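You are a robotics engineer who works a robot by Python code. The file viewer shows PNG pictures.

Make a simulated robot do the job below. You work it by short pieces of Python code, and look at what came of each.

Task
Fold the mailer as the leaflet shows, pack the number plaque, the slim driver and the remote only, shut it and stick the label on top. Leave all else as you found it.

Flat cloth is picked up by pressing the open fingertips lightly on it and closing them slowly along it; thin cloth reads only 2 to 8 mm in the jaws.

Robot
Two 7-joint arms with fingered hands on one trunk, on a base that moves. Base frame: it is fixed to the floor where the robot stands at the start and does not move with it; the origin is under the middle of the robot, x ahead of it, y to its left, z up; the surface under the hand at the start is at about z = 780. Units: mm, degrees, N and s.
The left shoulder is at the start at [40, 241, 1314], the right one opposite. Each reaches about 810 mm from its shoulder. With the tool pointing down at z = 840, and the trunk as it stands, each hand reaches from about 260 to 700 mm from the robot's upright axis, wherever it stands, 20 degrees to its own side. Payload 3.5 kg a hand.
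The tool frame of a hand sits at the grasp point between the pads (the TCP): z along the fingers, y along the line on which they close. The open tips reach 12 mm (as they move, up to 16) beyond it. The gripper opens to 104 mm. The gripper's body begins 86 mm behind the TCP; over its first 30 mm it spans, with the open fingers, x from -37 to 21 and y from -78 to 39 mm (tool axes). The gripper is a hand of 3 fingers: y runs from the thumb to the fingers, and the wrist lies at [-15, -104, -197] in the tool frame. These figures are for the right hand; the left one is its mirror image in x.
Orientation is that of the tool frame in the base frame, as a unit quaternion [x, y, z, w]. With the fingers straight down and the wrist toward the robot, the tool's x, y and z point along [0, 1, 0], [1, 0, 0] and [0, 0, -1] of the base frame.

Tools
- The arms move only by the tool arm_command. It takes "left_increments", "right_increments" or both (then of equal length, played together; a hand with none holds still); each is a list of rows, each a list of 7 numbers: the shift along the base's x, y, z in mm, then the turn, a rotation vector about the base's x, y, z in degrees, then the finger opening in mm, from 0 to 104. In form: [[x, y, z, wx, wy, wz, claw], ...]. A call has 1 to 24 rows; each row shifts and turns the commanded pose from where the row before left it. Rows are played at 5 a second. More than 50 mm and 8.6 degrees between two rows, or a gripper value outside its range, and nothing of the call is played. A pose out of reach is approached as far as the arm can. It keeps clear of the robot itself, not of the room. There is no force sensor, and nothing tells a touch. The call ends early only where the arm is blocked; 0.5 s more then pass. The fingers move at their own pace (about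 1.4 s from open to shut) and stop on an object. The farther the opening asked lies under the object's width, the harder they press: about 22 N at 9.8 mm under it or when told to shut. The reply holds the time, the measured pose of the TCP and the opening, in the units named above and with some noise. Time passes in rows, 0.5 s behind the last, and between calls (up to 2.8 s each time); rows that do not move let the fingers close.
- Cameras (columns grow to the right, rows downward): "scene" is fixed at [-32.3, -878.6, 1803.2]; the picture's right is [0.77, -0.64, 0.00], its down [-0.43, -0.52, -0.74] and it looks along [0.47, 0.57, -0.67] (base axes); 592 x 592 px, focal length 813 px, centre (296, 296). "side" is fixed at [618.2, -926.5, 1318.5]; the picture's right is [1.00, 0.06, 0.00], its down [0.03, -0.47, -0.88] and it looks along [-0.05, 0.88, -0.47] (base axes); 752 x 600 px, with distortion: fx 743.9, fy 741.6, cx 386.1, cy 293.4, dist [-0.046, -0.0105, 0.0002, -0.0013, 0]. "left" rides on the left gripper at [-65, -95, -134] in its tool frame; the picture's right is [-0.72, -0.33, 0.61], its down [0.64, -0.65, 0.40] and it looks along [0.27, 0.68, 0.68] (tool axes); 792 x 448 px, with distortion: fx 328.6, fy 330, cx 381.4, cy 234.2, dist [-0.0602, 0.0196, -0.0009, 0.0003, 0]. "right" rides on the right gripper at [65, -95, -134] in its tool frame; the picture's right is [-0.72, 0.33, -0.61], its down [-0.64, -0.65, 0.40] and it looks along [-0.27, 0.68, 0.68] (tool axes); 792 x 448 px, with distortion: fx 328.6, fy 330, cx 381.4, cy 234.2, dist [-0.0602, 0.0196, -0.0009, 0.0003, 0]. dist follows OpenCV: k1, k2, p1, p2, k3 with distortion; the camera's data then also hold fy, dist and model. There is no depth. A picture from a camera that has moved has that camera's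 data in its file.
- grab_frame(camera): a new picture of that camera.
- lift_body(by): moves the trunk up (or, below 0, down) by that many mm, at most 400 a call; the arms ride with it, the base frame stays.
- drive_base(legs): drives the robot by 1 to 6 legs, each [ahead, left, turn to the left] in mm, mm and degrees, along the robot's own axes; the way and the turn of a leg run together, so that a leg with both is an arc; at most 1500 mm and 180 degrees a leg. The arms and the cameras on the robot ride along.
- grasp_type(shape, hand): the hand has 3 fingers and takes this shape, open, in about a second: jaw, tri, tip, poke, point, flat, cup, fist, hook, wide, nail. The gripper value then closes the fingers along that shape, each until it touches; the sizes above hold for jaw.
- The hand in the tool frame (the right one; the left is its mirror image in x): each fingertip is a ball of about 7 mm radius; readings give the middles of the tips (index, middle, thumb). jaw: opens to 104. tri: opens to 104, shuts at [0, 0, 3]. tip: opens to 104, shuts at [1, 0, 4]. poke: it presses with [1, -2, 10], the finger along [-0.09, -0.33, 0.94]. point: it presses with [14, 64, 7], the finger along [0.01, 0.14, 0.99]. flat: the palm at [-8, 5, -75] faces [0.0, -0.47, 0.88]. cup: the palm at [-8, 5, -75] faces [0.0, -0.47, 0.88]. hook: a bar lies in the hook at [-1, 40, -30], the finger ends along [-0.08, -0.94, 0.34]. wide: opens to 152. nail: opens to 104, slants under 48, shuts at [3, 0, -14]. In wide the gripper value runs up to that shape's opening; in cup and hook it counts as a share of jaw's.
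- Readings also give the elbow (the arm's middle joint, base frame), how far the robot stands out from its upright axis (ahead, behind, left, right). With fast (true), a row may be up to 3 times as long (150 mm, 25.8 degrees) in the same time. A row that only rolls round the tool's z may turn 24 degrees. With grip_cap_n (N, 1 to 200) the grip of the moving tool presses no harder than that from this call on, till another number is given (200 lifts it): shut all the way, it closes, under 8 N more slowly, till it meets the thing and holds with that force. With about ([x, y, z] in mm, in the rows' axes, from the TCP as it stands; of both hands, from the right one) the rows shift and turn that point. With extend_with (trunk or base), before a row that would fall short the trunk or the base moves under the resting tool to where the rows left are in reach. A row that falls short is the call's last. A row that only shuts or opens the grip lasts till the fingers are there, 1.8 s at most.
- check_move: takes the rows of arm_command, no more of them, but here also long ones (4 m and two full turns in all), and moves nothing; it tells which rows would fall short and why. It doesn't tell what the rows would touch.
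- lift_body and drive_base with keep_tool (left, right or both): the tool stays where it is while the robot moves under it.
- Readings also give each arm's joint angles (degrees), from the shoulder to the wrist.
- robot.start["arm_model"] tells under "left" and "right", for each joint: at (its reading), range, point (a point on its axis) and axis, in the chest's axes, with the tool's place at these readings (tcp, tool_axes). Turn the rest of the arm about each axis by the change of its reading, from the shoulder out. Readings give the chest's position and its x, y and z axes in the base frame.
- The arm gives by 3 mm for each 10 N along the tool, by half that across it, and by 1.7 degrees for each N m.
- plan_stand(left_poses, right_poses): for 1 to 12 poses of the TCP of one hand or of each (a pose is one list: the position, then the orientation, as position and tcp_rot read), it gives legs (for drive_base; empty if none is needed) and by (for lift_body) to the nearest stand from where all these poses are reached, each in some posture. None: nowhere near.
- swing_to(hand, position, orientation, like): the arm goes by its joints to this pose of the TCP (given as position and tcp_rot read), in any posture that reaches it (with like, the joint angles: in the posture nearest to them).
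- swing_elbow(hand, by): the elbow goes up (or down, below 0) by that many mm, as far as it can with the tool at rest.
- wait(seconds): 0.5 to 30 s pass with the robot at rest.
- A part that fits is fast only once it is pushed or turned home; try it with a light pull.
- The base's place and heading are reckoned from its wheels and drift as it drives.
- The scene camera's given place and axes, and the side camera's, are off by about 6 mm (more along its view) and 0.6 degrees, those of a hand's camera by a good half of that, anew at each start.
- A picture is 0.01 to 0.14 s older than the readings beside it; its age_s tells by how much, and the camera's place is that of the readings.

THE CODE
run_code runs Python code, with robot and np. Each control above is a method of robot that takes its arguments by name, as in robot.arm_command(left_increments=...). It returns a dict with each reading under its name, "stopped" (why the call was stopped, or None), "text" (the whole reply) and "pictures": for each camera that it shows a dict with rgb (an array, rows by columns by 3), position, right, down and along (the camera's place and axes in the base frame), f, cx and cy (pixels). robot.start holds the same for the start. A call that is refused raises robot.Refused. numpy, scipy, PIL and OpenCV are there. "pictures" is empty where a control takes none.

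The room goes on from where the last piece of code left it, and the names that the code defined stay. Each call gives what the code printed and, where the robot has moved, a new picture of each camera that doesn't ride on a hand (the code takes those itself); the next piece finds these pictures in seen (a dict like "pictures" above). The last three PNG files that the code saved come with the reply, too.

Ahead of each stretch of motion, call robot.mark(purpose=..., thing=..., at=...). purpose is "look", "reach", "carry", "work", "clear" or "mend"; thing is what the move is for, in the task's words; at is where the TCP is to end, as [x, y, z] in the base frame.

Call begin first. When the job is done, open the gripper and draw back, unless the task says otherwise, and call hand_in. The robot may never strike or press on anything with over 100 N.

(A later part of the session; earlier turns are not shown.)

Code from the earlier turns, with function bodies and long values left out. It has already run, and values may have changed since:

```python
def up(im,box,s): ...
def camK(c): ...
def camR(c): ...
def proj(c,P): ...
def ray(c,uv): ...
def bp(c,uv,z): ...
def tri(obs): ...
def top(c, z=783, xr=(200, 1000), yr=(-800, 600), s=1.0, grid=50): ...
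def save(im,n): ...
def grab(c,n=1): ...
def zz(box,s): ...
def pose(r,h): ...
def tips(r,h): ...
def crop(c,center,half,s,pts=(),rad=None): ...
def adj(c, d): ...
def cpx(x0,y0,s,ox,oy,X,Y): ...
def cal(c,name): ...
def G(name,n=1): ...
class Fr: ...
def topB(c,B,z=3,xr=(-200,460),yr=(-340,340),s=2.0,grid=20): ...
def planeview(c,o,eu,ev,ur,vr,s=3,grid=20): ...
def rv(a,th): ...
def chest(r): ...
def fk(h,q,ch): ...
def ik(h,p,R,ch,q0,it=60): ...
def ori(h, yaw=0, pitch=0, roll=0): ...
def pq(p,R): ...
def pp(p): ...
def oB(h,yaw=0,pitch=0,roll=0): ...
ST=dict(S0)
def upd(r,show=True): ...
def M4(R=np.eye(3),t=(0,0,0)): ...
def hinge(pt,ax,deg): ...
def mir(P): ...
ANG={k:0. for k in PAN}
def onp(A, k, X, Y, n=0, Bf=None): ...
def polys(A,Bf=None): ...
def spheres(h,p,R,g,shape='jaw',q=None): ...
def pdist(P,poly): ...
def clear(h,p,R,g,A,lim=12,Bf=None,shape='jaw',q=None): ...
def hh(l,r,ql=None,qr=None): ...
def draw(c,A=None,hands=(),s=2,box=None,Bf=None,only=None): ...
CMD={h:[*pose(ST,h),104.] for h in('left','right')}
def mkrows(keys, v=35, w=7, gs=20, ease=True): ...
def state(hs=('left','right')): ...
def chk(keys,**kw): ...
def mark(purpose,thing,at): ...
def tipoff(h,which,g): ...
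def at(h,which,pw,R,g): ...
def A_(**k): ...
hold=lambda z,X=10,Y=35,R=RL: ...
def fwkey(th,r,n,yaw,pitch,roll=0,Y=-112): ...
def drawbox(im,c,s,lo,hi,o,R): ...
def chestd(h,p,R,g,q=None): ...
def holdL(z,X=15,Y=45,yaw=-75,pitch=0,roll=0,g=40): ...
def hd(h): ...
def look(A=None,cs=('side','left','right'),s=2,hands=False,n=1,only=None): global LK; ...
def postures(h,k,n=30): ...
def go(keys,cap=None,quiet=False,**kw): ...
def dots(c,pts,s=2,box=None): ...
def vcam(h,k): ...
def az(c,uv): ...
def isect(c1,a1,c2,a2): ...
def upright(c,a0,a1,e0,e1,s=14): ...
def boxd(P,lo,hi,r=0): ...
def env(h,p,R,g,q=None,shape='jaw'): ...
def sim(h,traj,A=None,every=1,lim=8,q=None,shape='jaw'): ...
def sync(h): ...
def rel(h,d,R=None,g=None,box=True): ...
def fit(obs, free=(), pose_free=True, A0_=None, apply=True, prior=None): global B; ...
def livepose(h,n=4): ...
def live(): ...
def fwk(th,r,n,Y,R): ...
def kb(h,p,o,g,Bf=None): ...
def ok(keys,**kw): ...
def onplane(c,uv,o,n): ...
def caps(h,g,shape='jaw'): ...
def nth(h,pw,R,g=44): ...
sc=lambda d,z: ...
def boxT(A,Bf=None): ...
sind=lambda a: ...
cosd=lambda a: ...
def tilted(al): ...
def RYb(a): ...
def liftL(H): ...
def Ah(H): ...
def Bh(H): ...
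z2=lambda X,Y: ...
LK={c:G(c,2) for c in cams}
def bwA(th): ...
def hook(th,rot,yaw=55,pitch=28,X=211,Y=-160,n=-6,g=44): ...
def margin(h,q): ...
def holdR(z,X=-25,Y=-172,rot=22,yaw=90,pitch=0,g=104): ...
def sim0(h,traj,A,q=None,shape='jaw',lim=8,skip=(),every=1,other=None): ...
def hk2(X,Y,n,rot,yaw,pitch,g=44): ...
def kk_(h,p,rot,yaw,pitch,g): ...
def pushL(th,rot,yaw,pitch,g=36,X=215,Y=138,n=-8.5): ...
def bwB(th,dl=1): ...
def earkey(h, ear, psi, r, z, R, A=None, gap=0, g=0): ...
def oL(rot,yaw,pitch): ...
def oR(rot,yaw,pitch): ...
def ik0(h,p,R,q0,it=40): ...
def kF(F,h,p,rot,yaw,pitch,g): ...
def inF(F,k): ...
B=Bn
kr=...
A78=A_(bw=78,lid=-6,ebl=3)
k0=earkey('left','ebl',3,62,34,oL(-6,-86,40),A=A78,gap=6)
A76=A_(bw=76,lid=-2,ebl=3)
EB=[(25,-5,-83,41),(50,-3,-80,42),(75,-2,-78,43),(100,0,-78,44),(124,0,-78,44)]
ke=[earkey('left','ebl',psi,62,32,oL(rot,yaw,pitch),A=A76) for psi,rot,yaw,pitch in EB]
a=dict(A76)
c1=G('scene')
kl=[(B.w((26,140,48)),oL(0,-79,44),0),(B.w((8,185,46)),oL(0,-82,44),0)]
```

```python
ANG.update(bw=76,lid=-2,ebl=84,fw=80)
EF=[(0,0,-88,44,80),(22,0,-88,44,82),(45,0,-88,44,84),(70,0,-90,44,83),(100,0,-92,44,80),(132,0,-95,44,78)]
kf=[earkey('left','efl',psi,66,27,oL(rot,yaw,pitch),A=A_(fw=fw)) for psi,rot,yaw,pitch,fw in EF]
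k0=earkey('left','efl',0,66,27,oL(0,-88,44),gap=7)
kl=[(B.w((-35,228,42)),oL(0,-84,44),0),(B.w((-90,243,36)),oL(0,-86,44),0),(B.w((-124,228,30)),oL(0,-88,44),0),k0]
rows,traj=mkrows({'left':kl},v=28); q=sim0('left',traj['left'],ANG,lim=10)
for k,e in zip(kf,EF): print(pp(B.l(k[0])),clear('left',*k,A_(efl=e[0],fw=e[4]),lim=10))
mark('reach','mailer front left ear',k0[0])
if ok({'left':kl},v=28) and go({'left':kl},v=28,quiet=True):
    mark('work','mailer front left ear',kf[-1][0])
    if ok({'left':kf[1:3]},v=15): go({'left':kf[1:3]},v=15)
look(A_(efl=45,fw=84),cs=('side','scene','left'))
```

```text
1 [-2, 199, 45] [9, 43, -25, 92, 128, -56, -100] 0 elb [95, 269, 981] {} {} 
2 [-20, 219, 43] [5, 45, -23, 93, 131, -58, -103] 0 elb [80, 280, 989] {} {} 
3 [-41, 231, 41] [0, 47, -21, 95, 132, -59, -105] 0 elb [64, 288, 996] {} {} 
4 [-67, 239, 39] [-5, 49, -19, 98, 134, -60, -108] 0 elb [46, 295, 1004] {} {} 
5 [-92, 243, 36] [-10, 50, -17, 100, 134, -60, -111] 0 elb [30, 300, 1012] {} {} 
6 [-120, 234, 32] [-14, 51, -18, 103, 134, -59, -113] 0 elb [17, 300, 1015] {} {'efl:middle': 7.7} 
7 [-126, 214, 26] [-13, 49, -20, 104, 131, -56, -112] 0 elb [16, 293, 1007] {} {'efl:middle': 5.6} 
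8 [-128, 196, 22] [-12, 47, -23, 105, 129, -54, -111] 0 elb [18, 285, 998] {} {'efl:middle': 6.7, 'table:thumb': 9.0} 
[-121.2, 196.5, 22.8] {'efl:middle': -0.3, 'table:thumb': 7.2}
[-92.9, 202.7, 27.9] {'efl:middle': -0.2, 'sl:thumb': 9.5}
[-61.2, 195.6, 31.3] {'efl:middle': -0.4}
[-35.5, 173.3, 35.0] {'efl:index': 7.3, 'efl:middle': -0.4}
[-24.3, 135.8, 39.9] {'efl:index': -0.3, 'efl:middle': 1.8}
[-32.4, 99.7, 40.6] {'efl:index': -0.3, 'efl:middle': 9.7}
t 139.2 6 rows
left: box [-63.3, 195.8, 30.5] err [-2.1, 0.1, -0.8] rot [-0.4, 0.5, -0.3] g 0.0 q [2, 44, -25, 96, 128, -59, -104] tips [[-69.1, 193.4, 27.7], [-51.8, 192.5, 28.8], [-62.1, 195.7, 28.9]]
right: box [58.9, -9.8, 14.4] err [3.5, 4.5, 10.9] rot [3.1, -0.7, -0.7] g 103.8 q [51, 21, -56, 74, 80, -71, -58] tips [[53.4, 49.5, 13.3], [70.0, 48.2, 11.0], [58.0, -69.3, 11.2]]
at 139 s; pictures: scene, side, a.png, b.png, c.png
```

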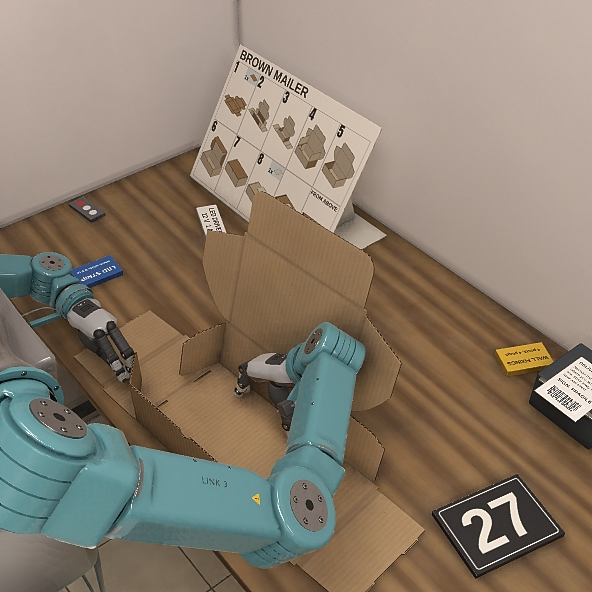

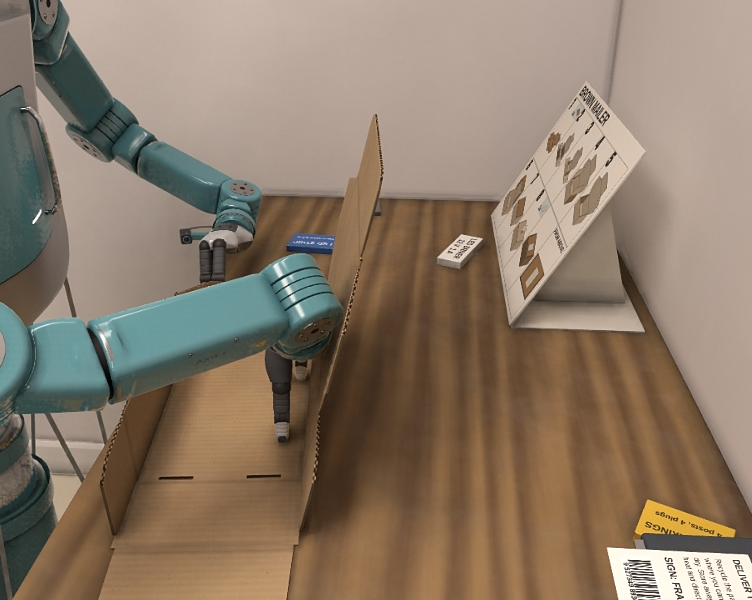

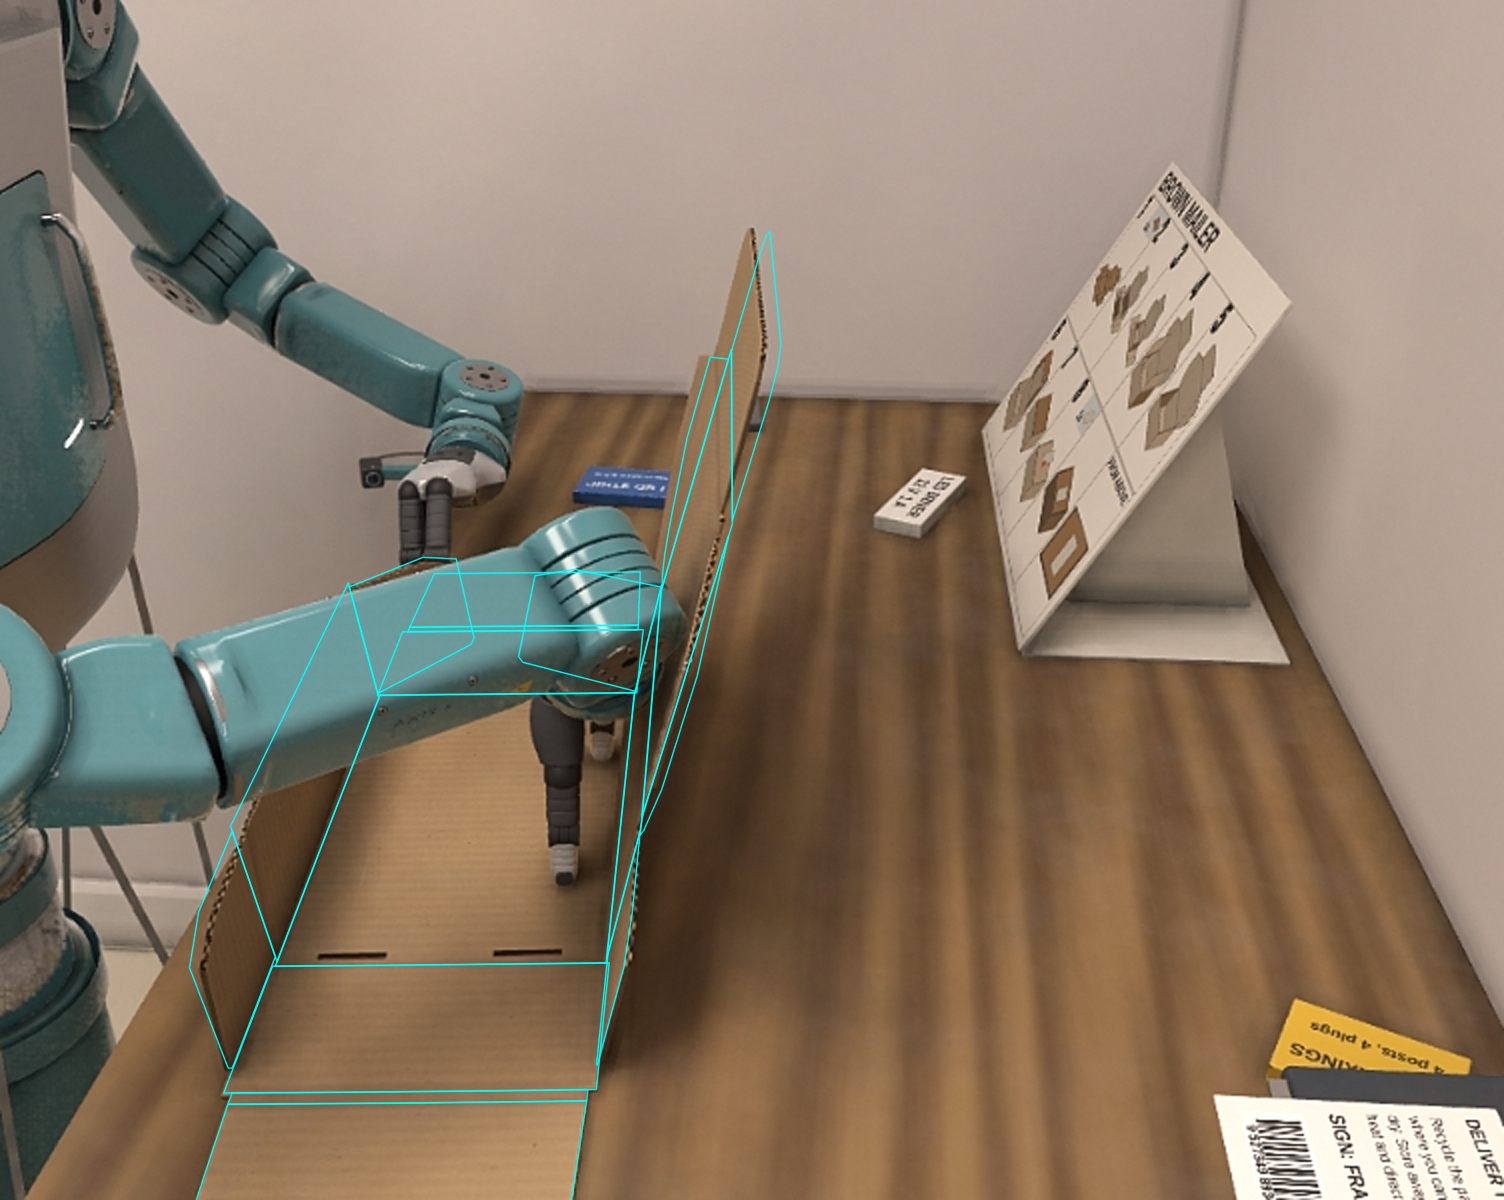

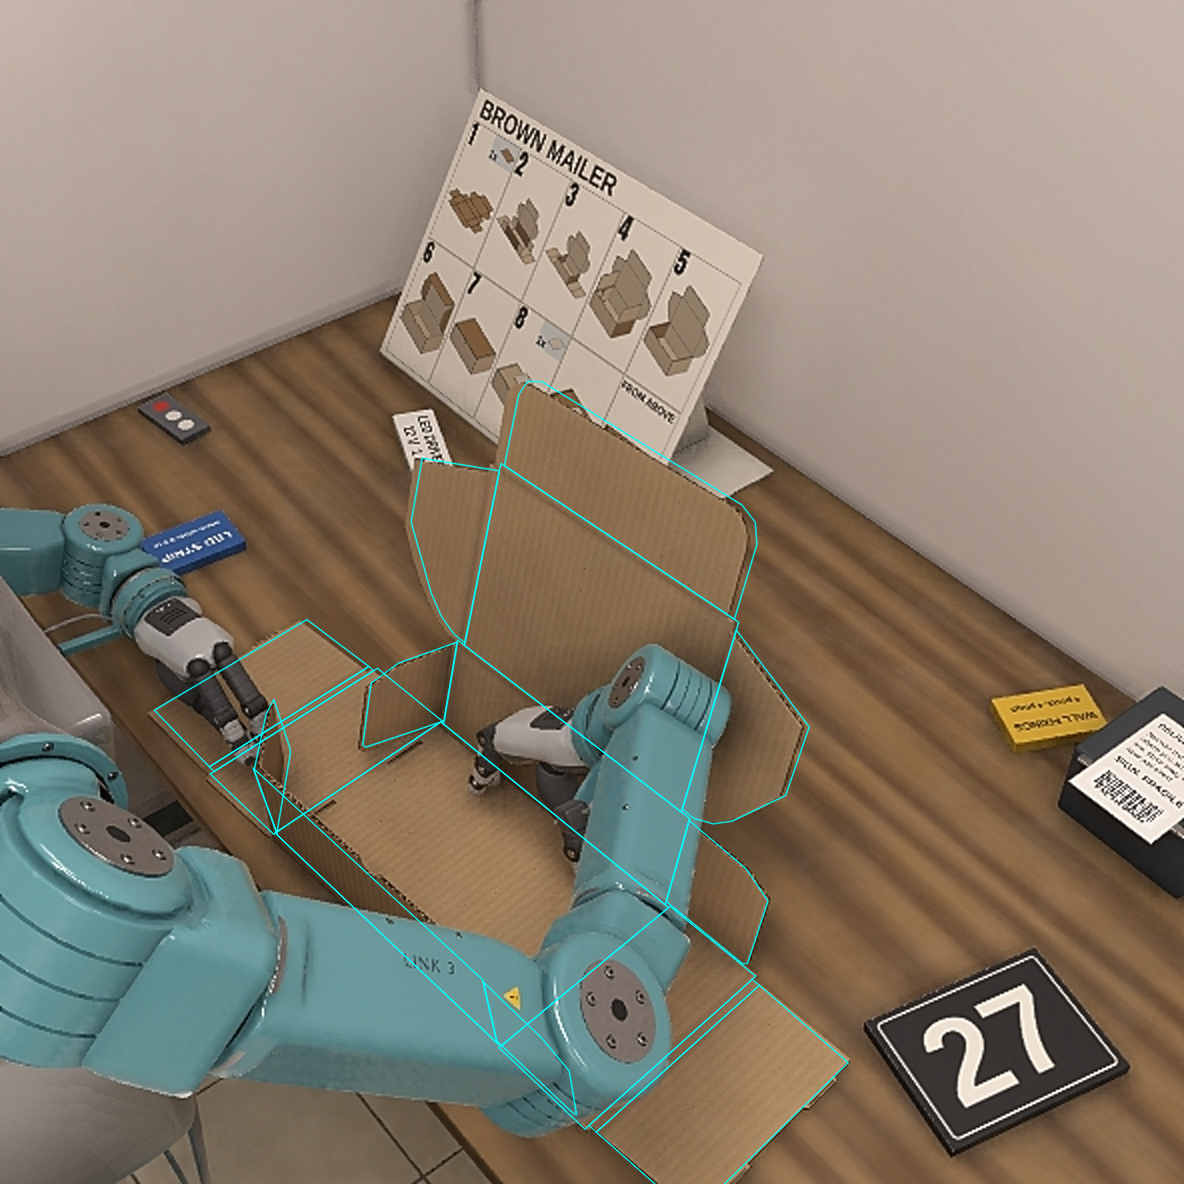

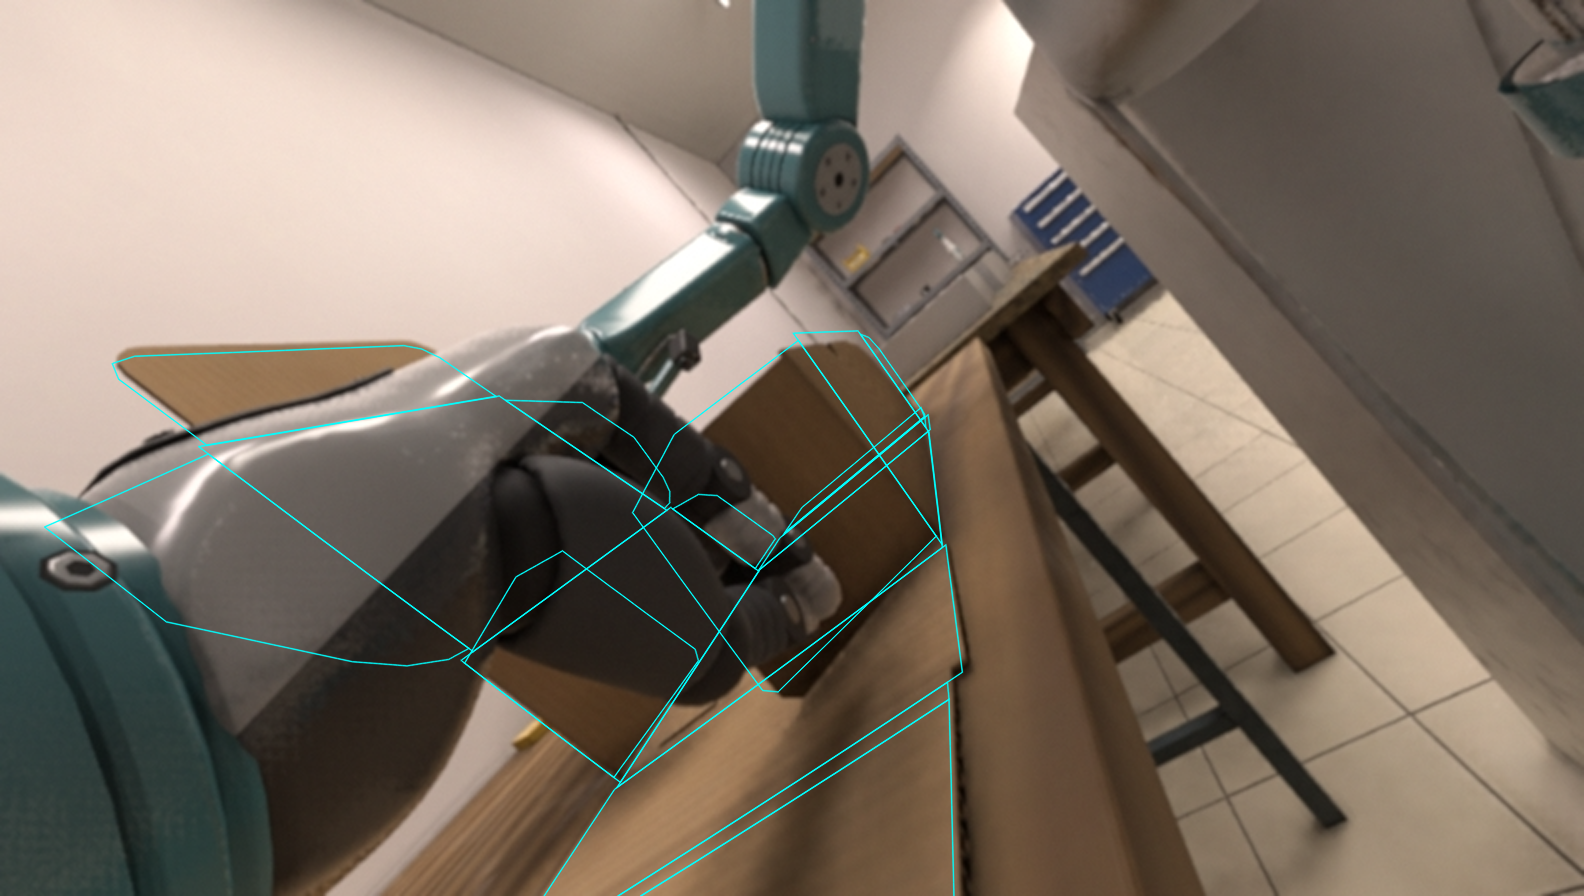

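```python
B=Fr(400.0,-215.8,5.0)
EF=[(68,0,-90,44,85),(100,0,-92,44,81),(132,0,-95,44,77)]
kf=[earkey('left','efl',psi,64,29,oL(rot,yaw,pitch),A=A_(fw=fw)) for psi,rot,yaw,pitch,fw in EF]
go({'left':kf},v=16)
a=A_(efl=130,fw=77); c1=G('scene'); save(draw(c1,a,[],5,box=(80,290,260,450)),'c.png')
kl=[(B.w((-26,135,42)),oL(0,-93,44),0),(B.w((-24,165,55)),oL(0,-92,42),0)]
mark('clear','mailer front left ear',kl[-1][0])
go({'left':kl},v=20)
a=A_(efl=88,fw=80)
look(a,cs=('left',)); save(draw(LK['scene'],a,[],5,box=(80,290,260,450)),'b.png')
```

```text
t 141.2 8 rows
left: box [-34.1, 100.3, 42.7] err [0.9, -0.7, -0.5] rot [-0.7, 0.3, 0.0] g 0.0 q [18, 33, -37, 91, 118, -58, -95] tips [[-40.2, 98.5, 39.9], [-23.1, 95.6, 41.1], [-32.9, 99.9, 41.1]]
right: box [60.0, -8.5, 14.4] err [3.6, 4.5, 10.9] rot [3.1, -0.7, -0.7] g 103.8 q [51, 20, -56, 74, 80, -71, -58] tips [[54.4, 50.9, 13.3], [71.1, 49.6, 11.0], [59.1, -67.9, 11.2]]
t 142.6 5 rows
left: box [-22.5, 164.3, 56.9] err [1.6, -0.6, 1.9] rot [-0.6, 0.0, 0.0] g 0.0 q [15, 41, -32, 95, 123, -60, -95] tips [[-28.4, 162.3, 54.0], [-11.2, 160.3, 55.2], [-21.3, 164.1, 55.3]]
right: box [59.9, -8.2, 14.2] err [3.5, 4.8, 10.7] rot [3.1, -0.7, -0.7] g 103.7 q [51, 20, -56, 74, 80, -71, -58] tips [[54.4, 51.2, 13.1], [71.0, 49.9, 10.8], [59.1, -67.6, 11.0]]
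at 143 s; pictures: scene, side, c.png, a.png, b.png
```

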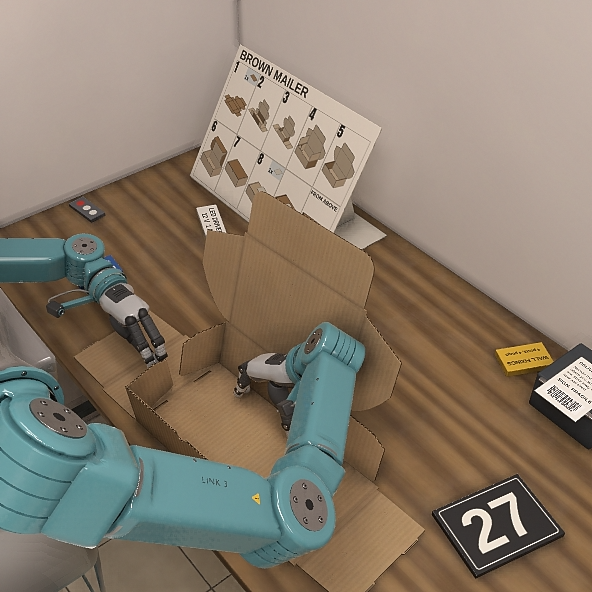

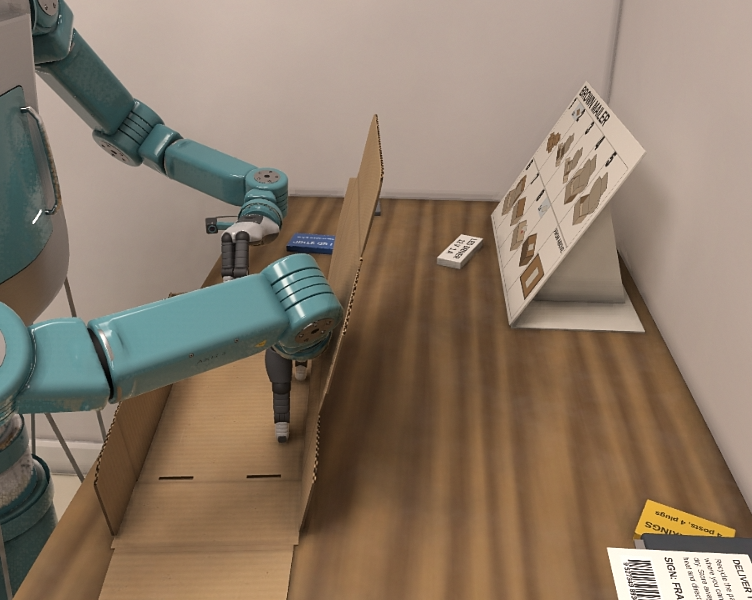

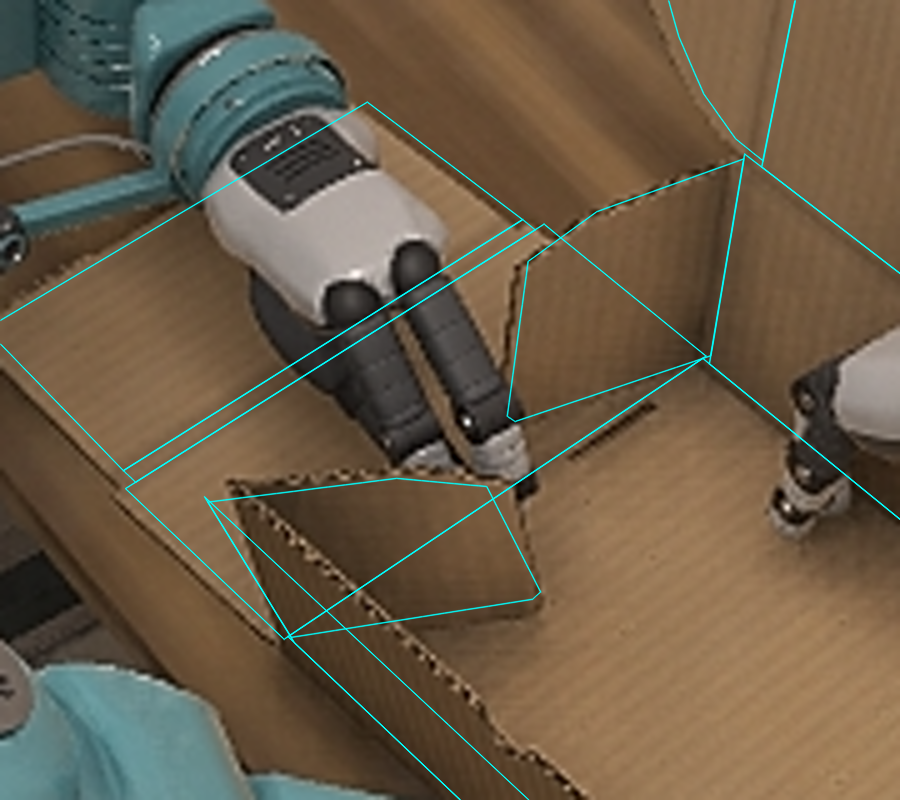

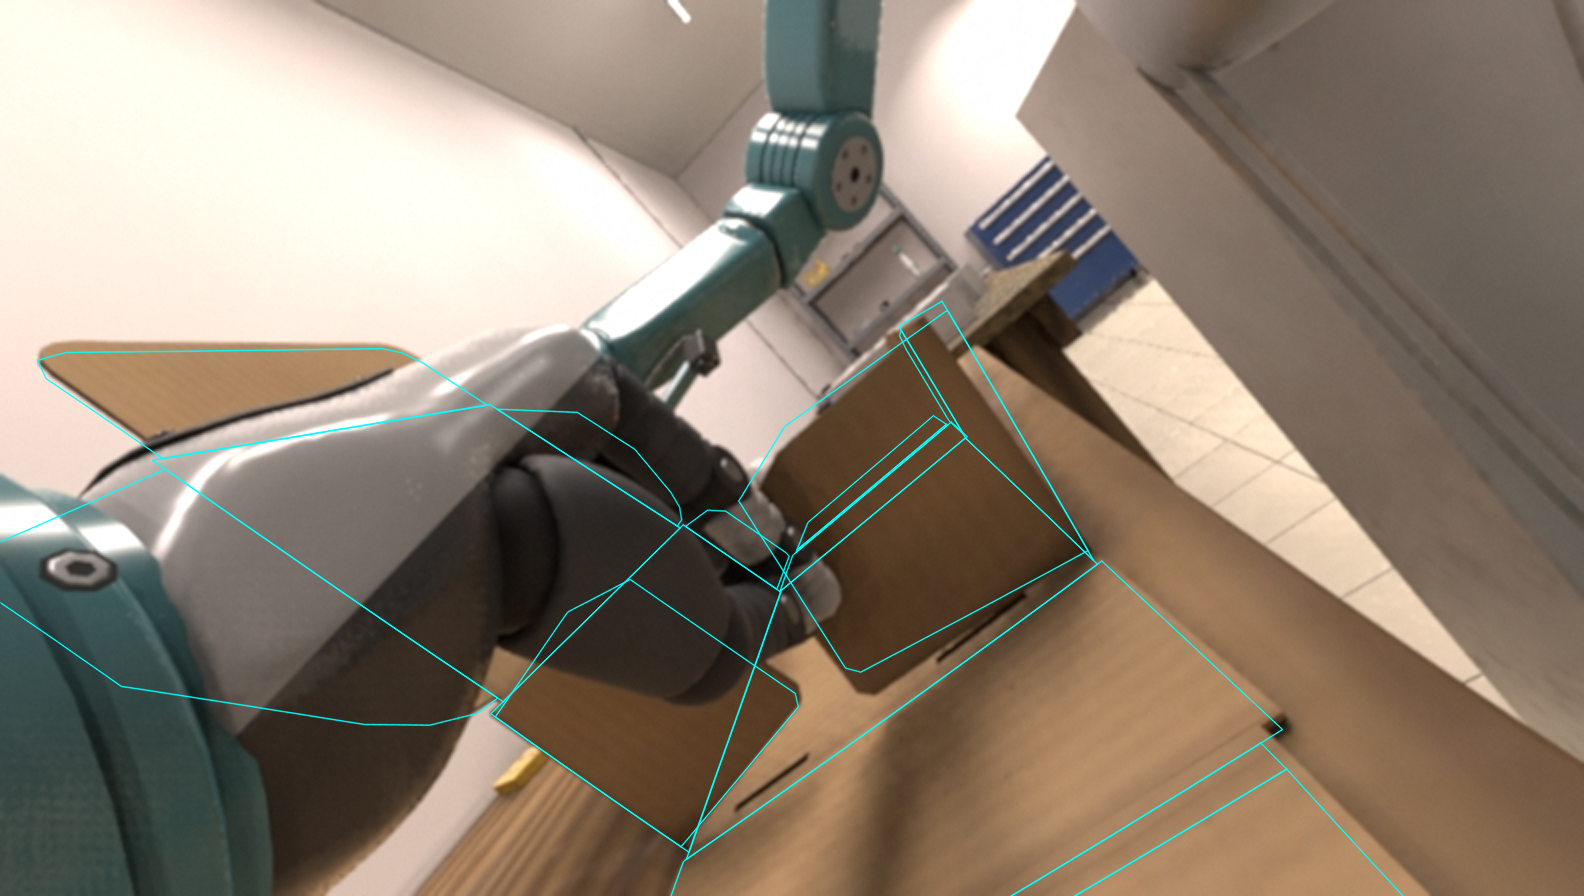

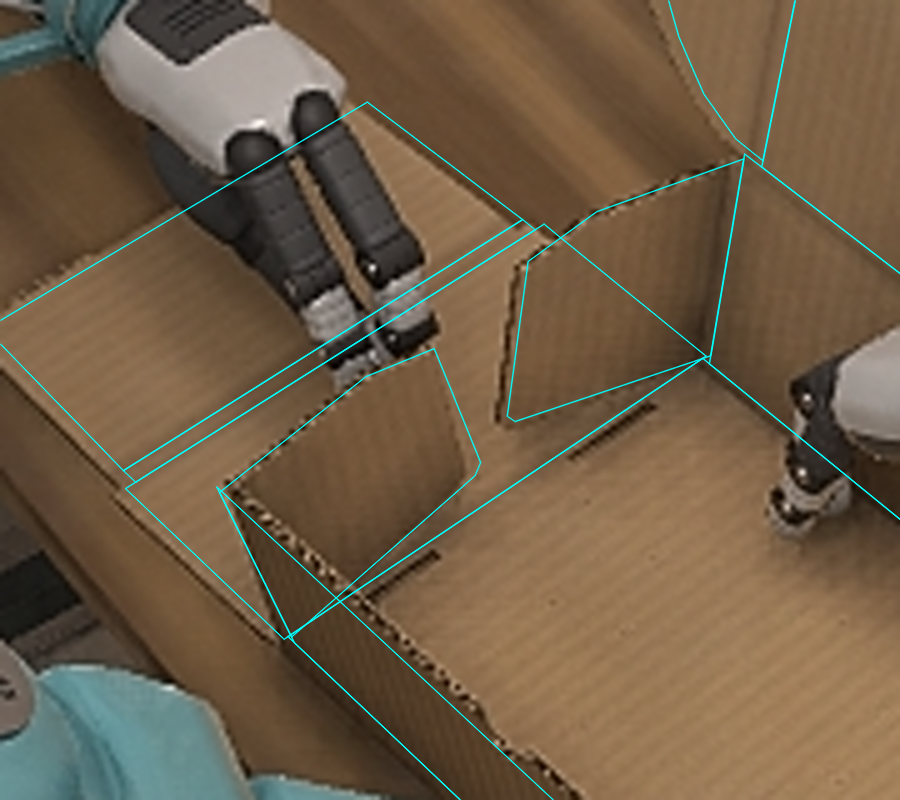

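```python
ANG.update(efl=86,fw=83,ebl=83)
A76=A_(bw=76,lid=-2)
q=np.array([50,35,-45,50,125,-70,-95.])
for o in ((0,86,38),(4,78,32),(8,75,30),(6,70,32)):
    k=earkey('right','ebr',0,62,32,oR(*o),A=A76,gap=6); qq,e=ik0('right',k[0],k[1],q)
    print(o,pp(B.l(k[0])),np.round(qq).astype(int).tolist(),round(e),pp(fk('right',qq,chest(ST))[2][3]),clear('right',*k,A76,lim=14,q=qq))
EBR=[(25,3,78,35),(50,1,77,39),(75,0,77,42),(100,0,77,44),(131,0,78,44)]
q=qq
for psi,rot,yaw,pitch in EBR:
    k=earkey('right','ebr',psi,62,32,oR(rot,yaw,pitch),A=A76); q,e=ik0('right',k[0],k[1],q); a=dict(A76); a['ebr']=psi
    print(psi,pp(B.l(k[0])),np.round(q).astype(int).tolist(),round(e),pp(fk('right',q,chest(ST))[2][3]),env('right',*k,q=q),clear('right',*k,a,lim=10,q=q))
for o in ((0,88,44),(0,95,40),(-8,95,38),(0,100,36)):
    k=earkey('right','efr',0,66,27,oR(*o),gap=6); qq,e=ik0('right',k[0],k[1],q)
    print(o,pp(B.l(k[0])),np.round(qq).astype(int).tolist(),round(e),pp(fk('right',qq,chest(ST))[2][3]),env('right',*k,q=qq),clear('right',*k,A76,lim=14,q=qq))
    postures('right',k,10)
```

```text
(0, 86, 38) [129.2, -192.5, 23.8] [59, 24, -46, 16, 125, -91, -120] 26 [301.0, -510.3, 1052.0] {'ebr:index': 5.6, 'table:thumb': 8.3}
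(4, 78, 32) [133.5, -192.5, 22.8] [61, 22, -45, 11, 124, -87, -122] 1 [307.1, -502.0, 1056.1] {'ebr:index': 5.4, 'table:thumb': 7.6}
(8, 75, 30) [137.9, -192.5, 21.7] [52, 30, -43, 34, 125, -76, -116] 0 [269.9, -539.9, 1031.6] {'ebr:palm': 14.0, 'ebr:index': 5.1, 'table:thumb': 6.6, 'table:index': 13.9}
(6, 70, 32) [136.0, -192.5, 22.1] [47, 32, -41, 40, 127, -71, -112] 0 [251.8, -552.2, 1021.6] {'ebr:thumb': 11.2, 'ebr:index': 4.9, 'table:thumb': 6.9}
25 [95.2, -199.4, 32.3] [46, 35, -42, 42, 129, -80, -111] 0 [244.4, -565.6, 1025.1] {} {'ebr:index': -0.2}
50 [62.5, -188.0, 40.5] [37, 41, -39, 57, 133, -76, -107] 0 [204.9, -590.5, 1014.1] {} {'ebr:index': -0.2, 'ebr:middle': 6.1}
75 [40.8, -164.4, 45.9] [31, 43, -37, 66, 136, -72, -106] 0 [181.2, -599.2, 1006.9] {} {'ebr:index': -0.1, 'ebr:middle': 2.9}
100 [32.2, -136.0, 48.0] [28, 42, -37, 71, 136, -68, -105] 0 [171.0, -596.7, 999.1] {'stub': (35, 'elbow')} {'ebr:index': -0.4, 'ebr:middle': 0.6}
131 [36.1, -104.9, 47.0] [29, 40, -39, 73, 134, -65, -104] 0 [177.3, -585.6, 992.8] {'stub': (39, 'elbow')} {'ebr:index': 7.5, 'ebr:middle': -0.4}
(0, 88, 44) [-123.5, -196.5, 24.2] [7, 57, -32, 81, 143, -79, -120] 0 [90.4, -651.4, 1032.5] {'stub': (11, 'elbow')} {'efr:middle': 5.9, 'table:thumb': 8.1}
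[39, 67, -82, 81, -11, 71, 42] [144.9, -672.7, 1088.2]
[8, 57, -33, 81, -36, 79, 59] [91.9, -652.6, 1034.3]
[-1, 42, -6, 81, 123, -92, -109] [63.2, -606.0, 981.2]
(0, 95, 40) [-123.0, -196.5, 24.2] [14, 57, -37, 81, 137, -82, -118] 0 [108.9, -651.0, 1035.7] {'stub': (19, 'elbow')} {'efr:middle': 5.5, 'table:thumb': 8.5}
[43, 65, -83, 81, -20, 72, 47] [157.5, -669.6, 1090.5]
[84, 9, 147, 81, 78, 109, -12] [347.2, -467.0, 1120.5]
[16, 59, -41, 81, -40, 80, 61] [114.2, -655.1, 1043.0]
[5, 46, -15, 81, 122, -92, -109] [86.5, -619.8, 995.2]
(-8, 95, 38) [-131.5, -196.5, 23.2] [16, 58, -39, 81, 137, -82, -110] 0 [114.0, -651.9, 1038.4] {'stub': (23, 'elbow')} {'efr:middle': 5.6, 'table:thumb': 7.6}
[44, 65, -84, 81, -22, 73, 56] [160.2, -668.4, 1090.1]
[83, 6, 145, 81, 78, 110, -5] [347.8, -456.6, 1116.3]
[19, 59, -44, 81, -41, 80, 68] [119.6, -655.7, 1045.7]
[7, 48, -18, 81, 123, -91, -102] [91.7, -624.0, 1000.1]
(0, 100, 36) [-122.5, -196.5, 24.3] [18, 57, -40, 82, 133, -82, -115] 0 [120.9, -651.6, 1040.1] {'stub': (28, 'elbow')} {'efr:middle': 5.5, 'table:thumb': 8.8}
[47, 65, -84, 82, -26, 72, 51] [165.7, -668.3, 1094.5]
[85, 3, 142, 82, 79, 109, -14] [352.4, -440.3, 1123.5]
[22, 60, -46, 82, -44, 80, 62] [127.8, -656.6, 1050.0]
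[10, 49, -22, 83, 122, -91, -109] [102.4, -629.2, 1007.2]
at 143 s; pictures: none, as the robot has not moved
```

```python
kr0=earkey('right','ebr',0,62,36,oR(6,73,32),A=A76,gap=7)
kr=[kF(B,'right',(55,-14,5),13,90,-2,104),kF(B,'right',(46,-25,28),17,90,0,90),kF(B,'right',(25,-140,55),14,86,16,30),kF(B,'right',(40,-240,55),10,80,28,0),kF(B,'right',(110,-246,42),7,76,31,0),kr0]
kl=[kF(B,'left',(-21,168,85),0,-92,38,0),kF(B,'left',(-15,160,112),2,-91,31,10),kF(B,'left',(5,95,122),8,-90,17,50),kF(B,'left',(32,40,88),15,-90,5,90),kF(B,'left',(48,19,42),19,-90,0,104),kF(B,'left',(54,15,19),20,-90,-2,104)]
A94=A_(bw=94,lid=0)
rows,traj=mkrows({'left':kl,'right':kr},v=36,w=7)
print('R');sim0('right',traj['right'],A94,lim=10,other=traj['left'])
print('L');sim0('left',traj['left'],A94,lim=12)
print(ok({'left':kl,'right':kr},v=36,w=7))
```

```text
R
1 [56, -13, 4] [50, 22, -58, 79, 75, -68, -56] 0 elb [271, -499, 1008] {} {'base:thumb': -7.5, 'base:index': -6.8, 'base:middle': -7.6, 'bw:thumb': 9.5, 'bw:palm': -16.6, 'bw:middle': 2.3, 'lid:palm': -17.5, 'lid:middle': 4.8, 'lid:flange': -44.4, 'lid:forearm': -49.8, 'lid:wrist': -57.8, 'lid:thumb': 9.3, 'tuck:wrist': -4.5, 'tuck:forearm': 3.2, 'dr:wrist': -46.6, 'dr:flange': -9.8, 'dr:forearm': -38.9, 'table:thumb': -4.5, 'table:index': -7.3, 'table:middle': -7.3} 
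2 [56, -13, 4] [47, 26, -59, 87, 69, -63, -54] 0 elb [257, -515, 1003] {} {'base:thumb': -7.0, 'base:index': -7.3, 'base:middle': -6.1, 'bw:palm': -5.5, 'bw:middle': 9.9, 'lid:palm': -6.9, 'lid:wrist': -35.7, 'lid:flange': -23.5, 'lid:forearm': -27.7, 'tuck:wrist': -2.3, 'tuck:forearm': 5.4, 'dr:wrist': -32.5, 'dr:flange': -3.4, 'dr:forearm': -24.6, 'table:thumb': -4.0, 'table:index': -7.3, 'table:middle': -7.3} 
3 [55, -14, 5] [45, 28, -59, 92, 65, -59, -53] 0 elb [246, -527, 1000] {} {'base:thumb': -6.4, 'base:index': -6.9, 'base:middle': -8.3, 'bw:palm': 3.7, 'lid:palm': 3.3, 'lid:wrist': -15.6, 'lid:flange': -7.7, 'lid:forearm': -7.6, 'tuck:wrist': 8.4, 'dr:wrist': -14.2, 'dr:flange': 6.7, 'dr:forearm': -6.3, 'table:thumb': -3.4, 'table:index': -7.3, 'table:middle': -6.3} 
4 [49, -20, 21] [43, 32, -58, 99, 62, -57, -52] 0 elb [233, -547, 1001] {} {'base:thumb': 8.5, 'base:index': 5.3, 'base:middle': 9.2, 'lid:wrist': 4.5, 'lid:flange': 9.2, 'dr:wrist': 4.4, 'table:index': 8.3} 
5 [42, -39, 36] [41, 37, -56, 103, 68, -55, -55] 0 elb [221, -571, 1009] {} {'dr:wrist': 9.9} 
6 [35, -71, 46] [39, 44, -52, 104, 80, -52, -64] 0 elb [202, -599, 1021] {} {} 
7 [28, -110, 53] [35, 49, -47, 101, 95, -52, -77] 0 elb [182, -623, 1032] {} {} 
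8 [25, -147, 55] [31, 53, -42, 96, 108, -55, -89] 0 elb [166, -635, 1038] {} {} 
9 [25, -190, 55] [29, 54, -37, 87, 119, -61, -100] 0 elb [157, -640, 1040] {} {} 
10 [32, -228, 55] [29, 53, -34, 76, 125, -69, -107] 0 elb [161, -638, 1039] {} {} 
11 [45, -240, 55] [32, 50, -33, 68, 127, -74, -109] 0 elb [175, -628, 1034] {} {} 
12 [83, -244, 49] [42, 43, -36, 52, 125, -79, -111] 0 elb [217, -598, 1032] {} {} 
13 [113, -245, 41] [51, 35, -37, 33, 123, -84, -116] 0 elb [259, -565, 1040] {} {} 
14 [130, -219, 32] [52, 31, -38, 31, 123, -81, -115] 0 elb [269, -547, 1036] {} {} 
15 [136, -193, 26] [49, 30, -38, 36, 123, -76, -113] 0 elb [263, -542, 1026] {} {} 
L
1 [-24, 167, 57] [15, 42, -32, 96, 123, -59, -94] 0 elb [116, 265, 982] {} {'efl:middle': 11.8} 
2 [-23, 168, 67] [15, 44, -32, 98, 122, -58, -91] 0 elb [118, 272, 987] {} {} 
3 [-21, 168, 81] [17, 46, -33, 102, 120, -56, -86] 0 elb [122, 280, 996] {} {} 
4 [-17, 163, 106] [21, 50, -35, 110, 113, -51, -75] 0 elb [135, 293, 1015] {} {} 
5 [-11, 152, 116] [27, 50, -40, 114, 103, -49, -63] 0 elb [152, 295, 1023] {} {} 
6 [-6, 133, 119] [32, 48, -45, 117, 92, -48, -53] 0 elb [171, 286, 1024] {} {} 
7 [0, 112, 121] [37, 45, -48, 118, 82, -50, -44] 0 elb [192, 271, 1020] {} {} 
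8 [6, 91, 122] [41, 40, -52, 118, 73, -53, -36] 0 elb [212, 252, 1016] {} {} 
9 [15, 71, 114] [44, 35, -55, 116, 64, -57, -30] 0 elb [230, 228, 1011] {} {} 
10 [25, 52, 100] [46, 30, -58, 113, 56, -59, -27] 0 elb [244, 202, 1005] {} {} 
11 [34, 37, 83] [46, 25, -61, 109, 49, -61, -25] 0 elb [252, 181, 1000] {} {} 
12 [43, 25, 60] [46, 22, -63, 104, 44, -60, -25] 0 elb [254, 162, 993] {} {'dl:wrist': 11.3} 
13 [49, 18, 39] [45, 19, -65, 100, 40, -58, -25] 0 elb [253, 150, 988] {} {} 
14 [53, 16, 25] [45, 18, -66, 97, 38, -57, -26] 0 elb [253, 143, 985] {} {'base:index': 8.5, 'bw:middle': 11.2, 'table:index': 11.5} 
15 [54, 15, 19] [45, 17, -66, 96, 37, -57, -26] 0 elb [252, 140, 984] {} {'base:thumb': 7.8, 'base:index': 1.9, 'base:middle': 6.8, 'bw:middle': 10.2, 'table:thumb': 10.8, 'table:index': 4.9, 'table:middle': 9.8} 
True
at 143 s; pictures: scene, side
```

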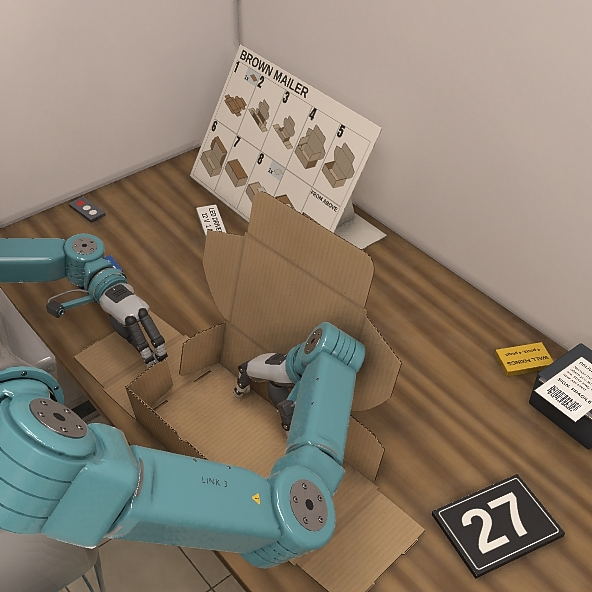

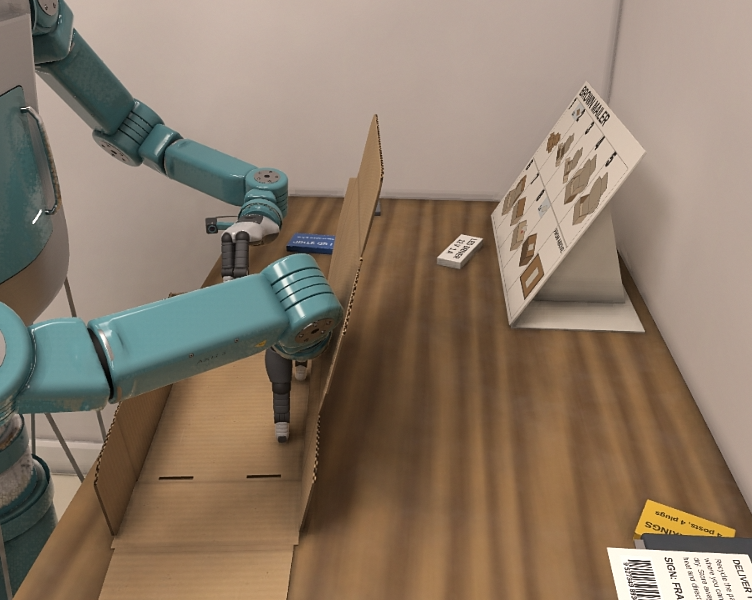

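```python
mark('reach','mailer back right ear',kr0[0])
go({'left':kl,'right':kr},v=34,w=7)
print(ST['right_elbow'])
look(A_(bw=90,lid=0),cs=('side','scene','right'))
```

```text
t 146.8 15 rows
left: box [52.5, 15.0, 21.0] err [-1.5, -0.1, 2.0] rot [-0.8, 0.3, -0.2] g 97.2 q [44, 18, -65, 96, 37, -57, -27] tips [[48.7, -39.9, 13.8], [64.7, -43.9, 19.1], [51.9, 74.0, 20.3]]
right: box [135.3, -193.1, 25.0] err [-0.6, -0.7, -1.3] rot [0.2, -0.0, 0.1] g 0.0 q [48, 29, -34, 36, 120, -77, -112] tips [[129.9, -188.0, 22.9], [147.0, -195.7, 25.1], [136.5, -195.2, 23.2]]
[262.3, -541.2, 1024.5]
at 148 s; pictures: scene, side, a.png, b.png, c.png
```

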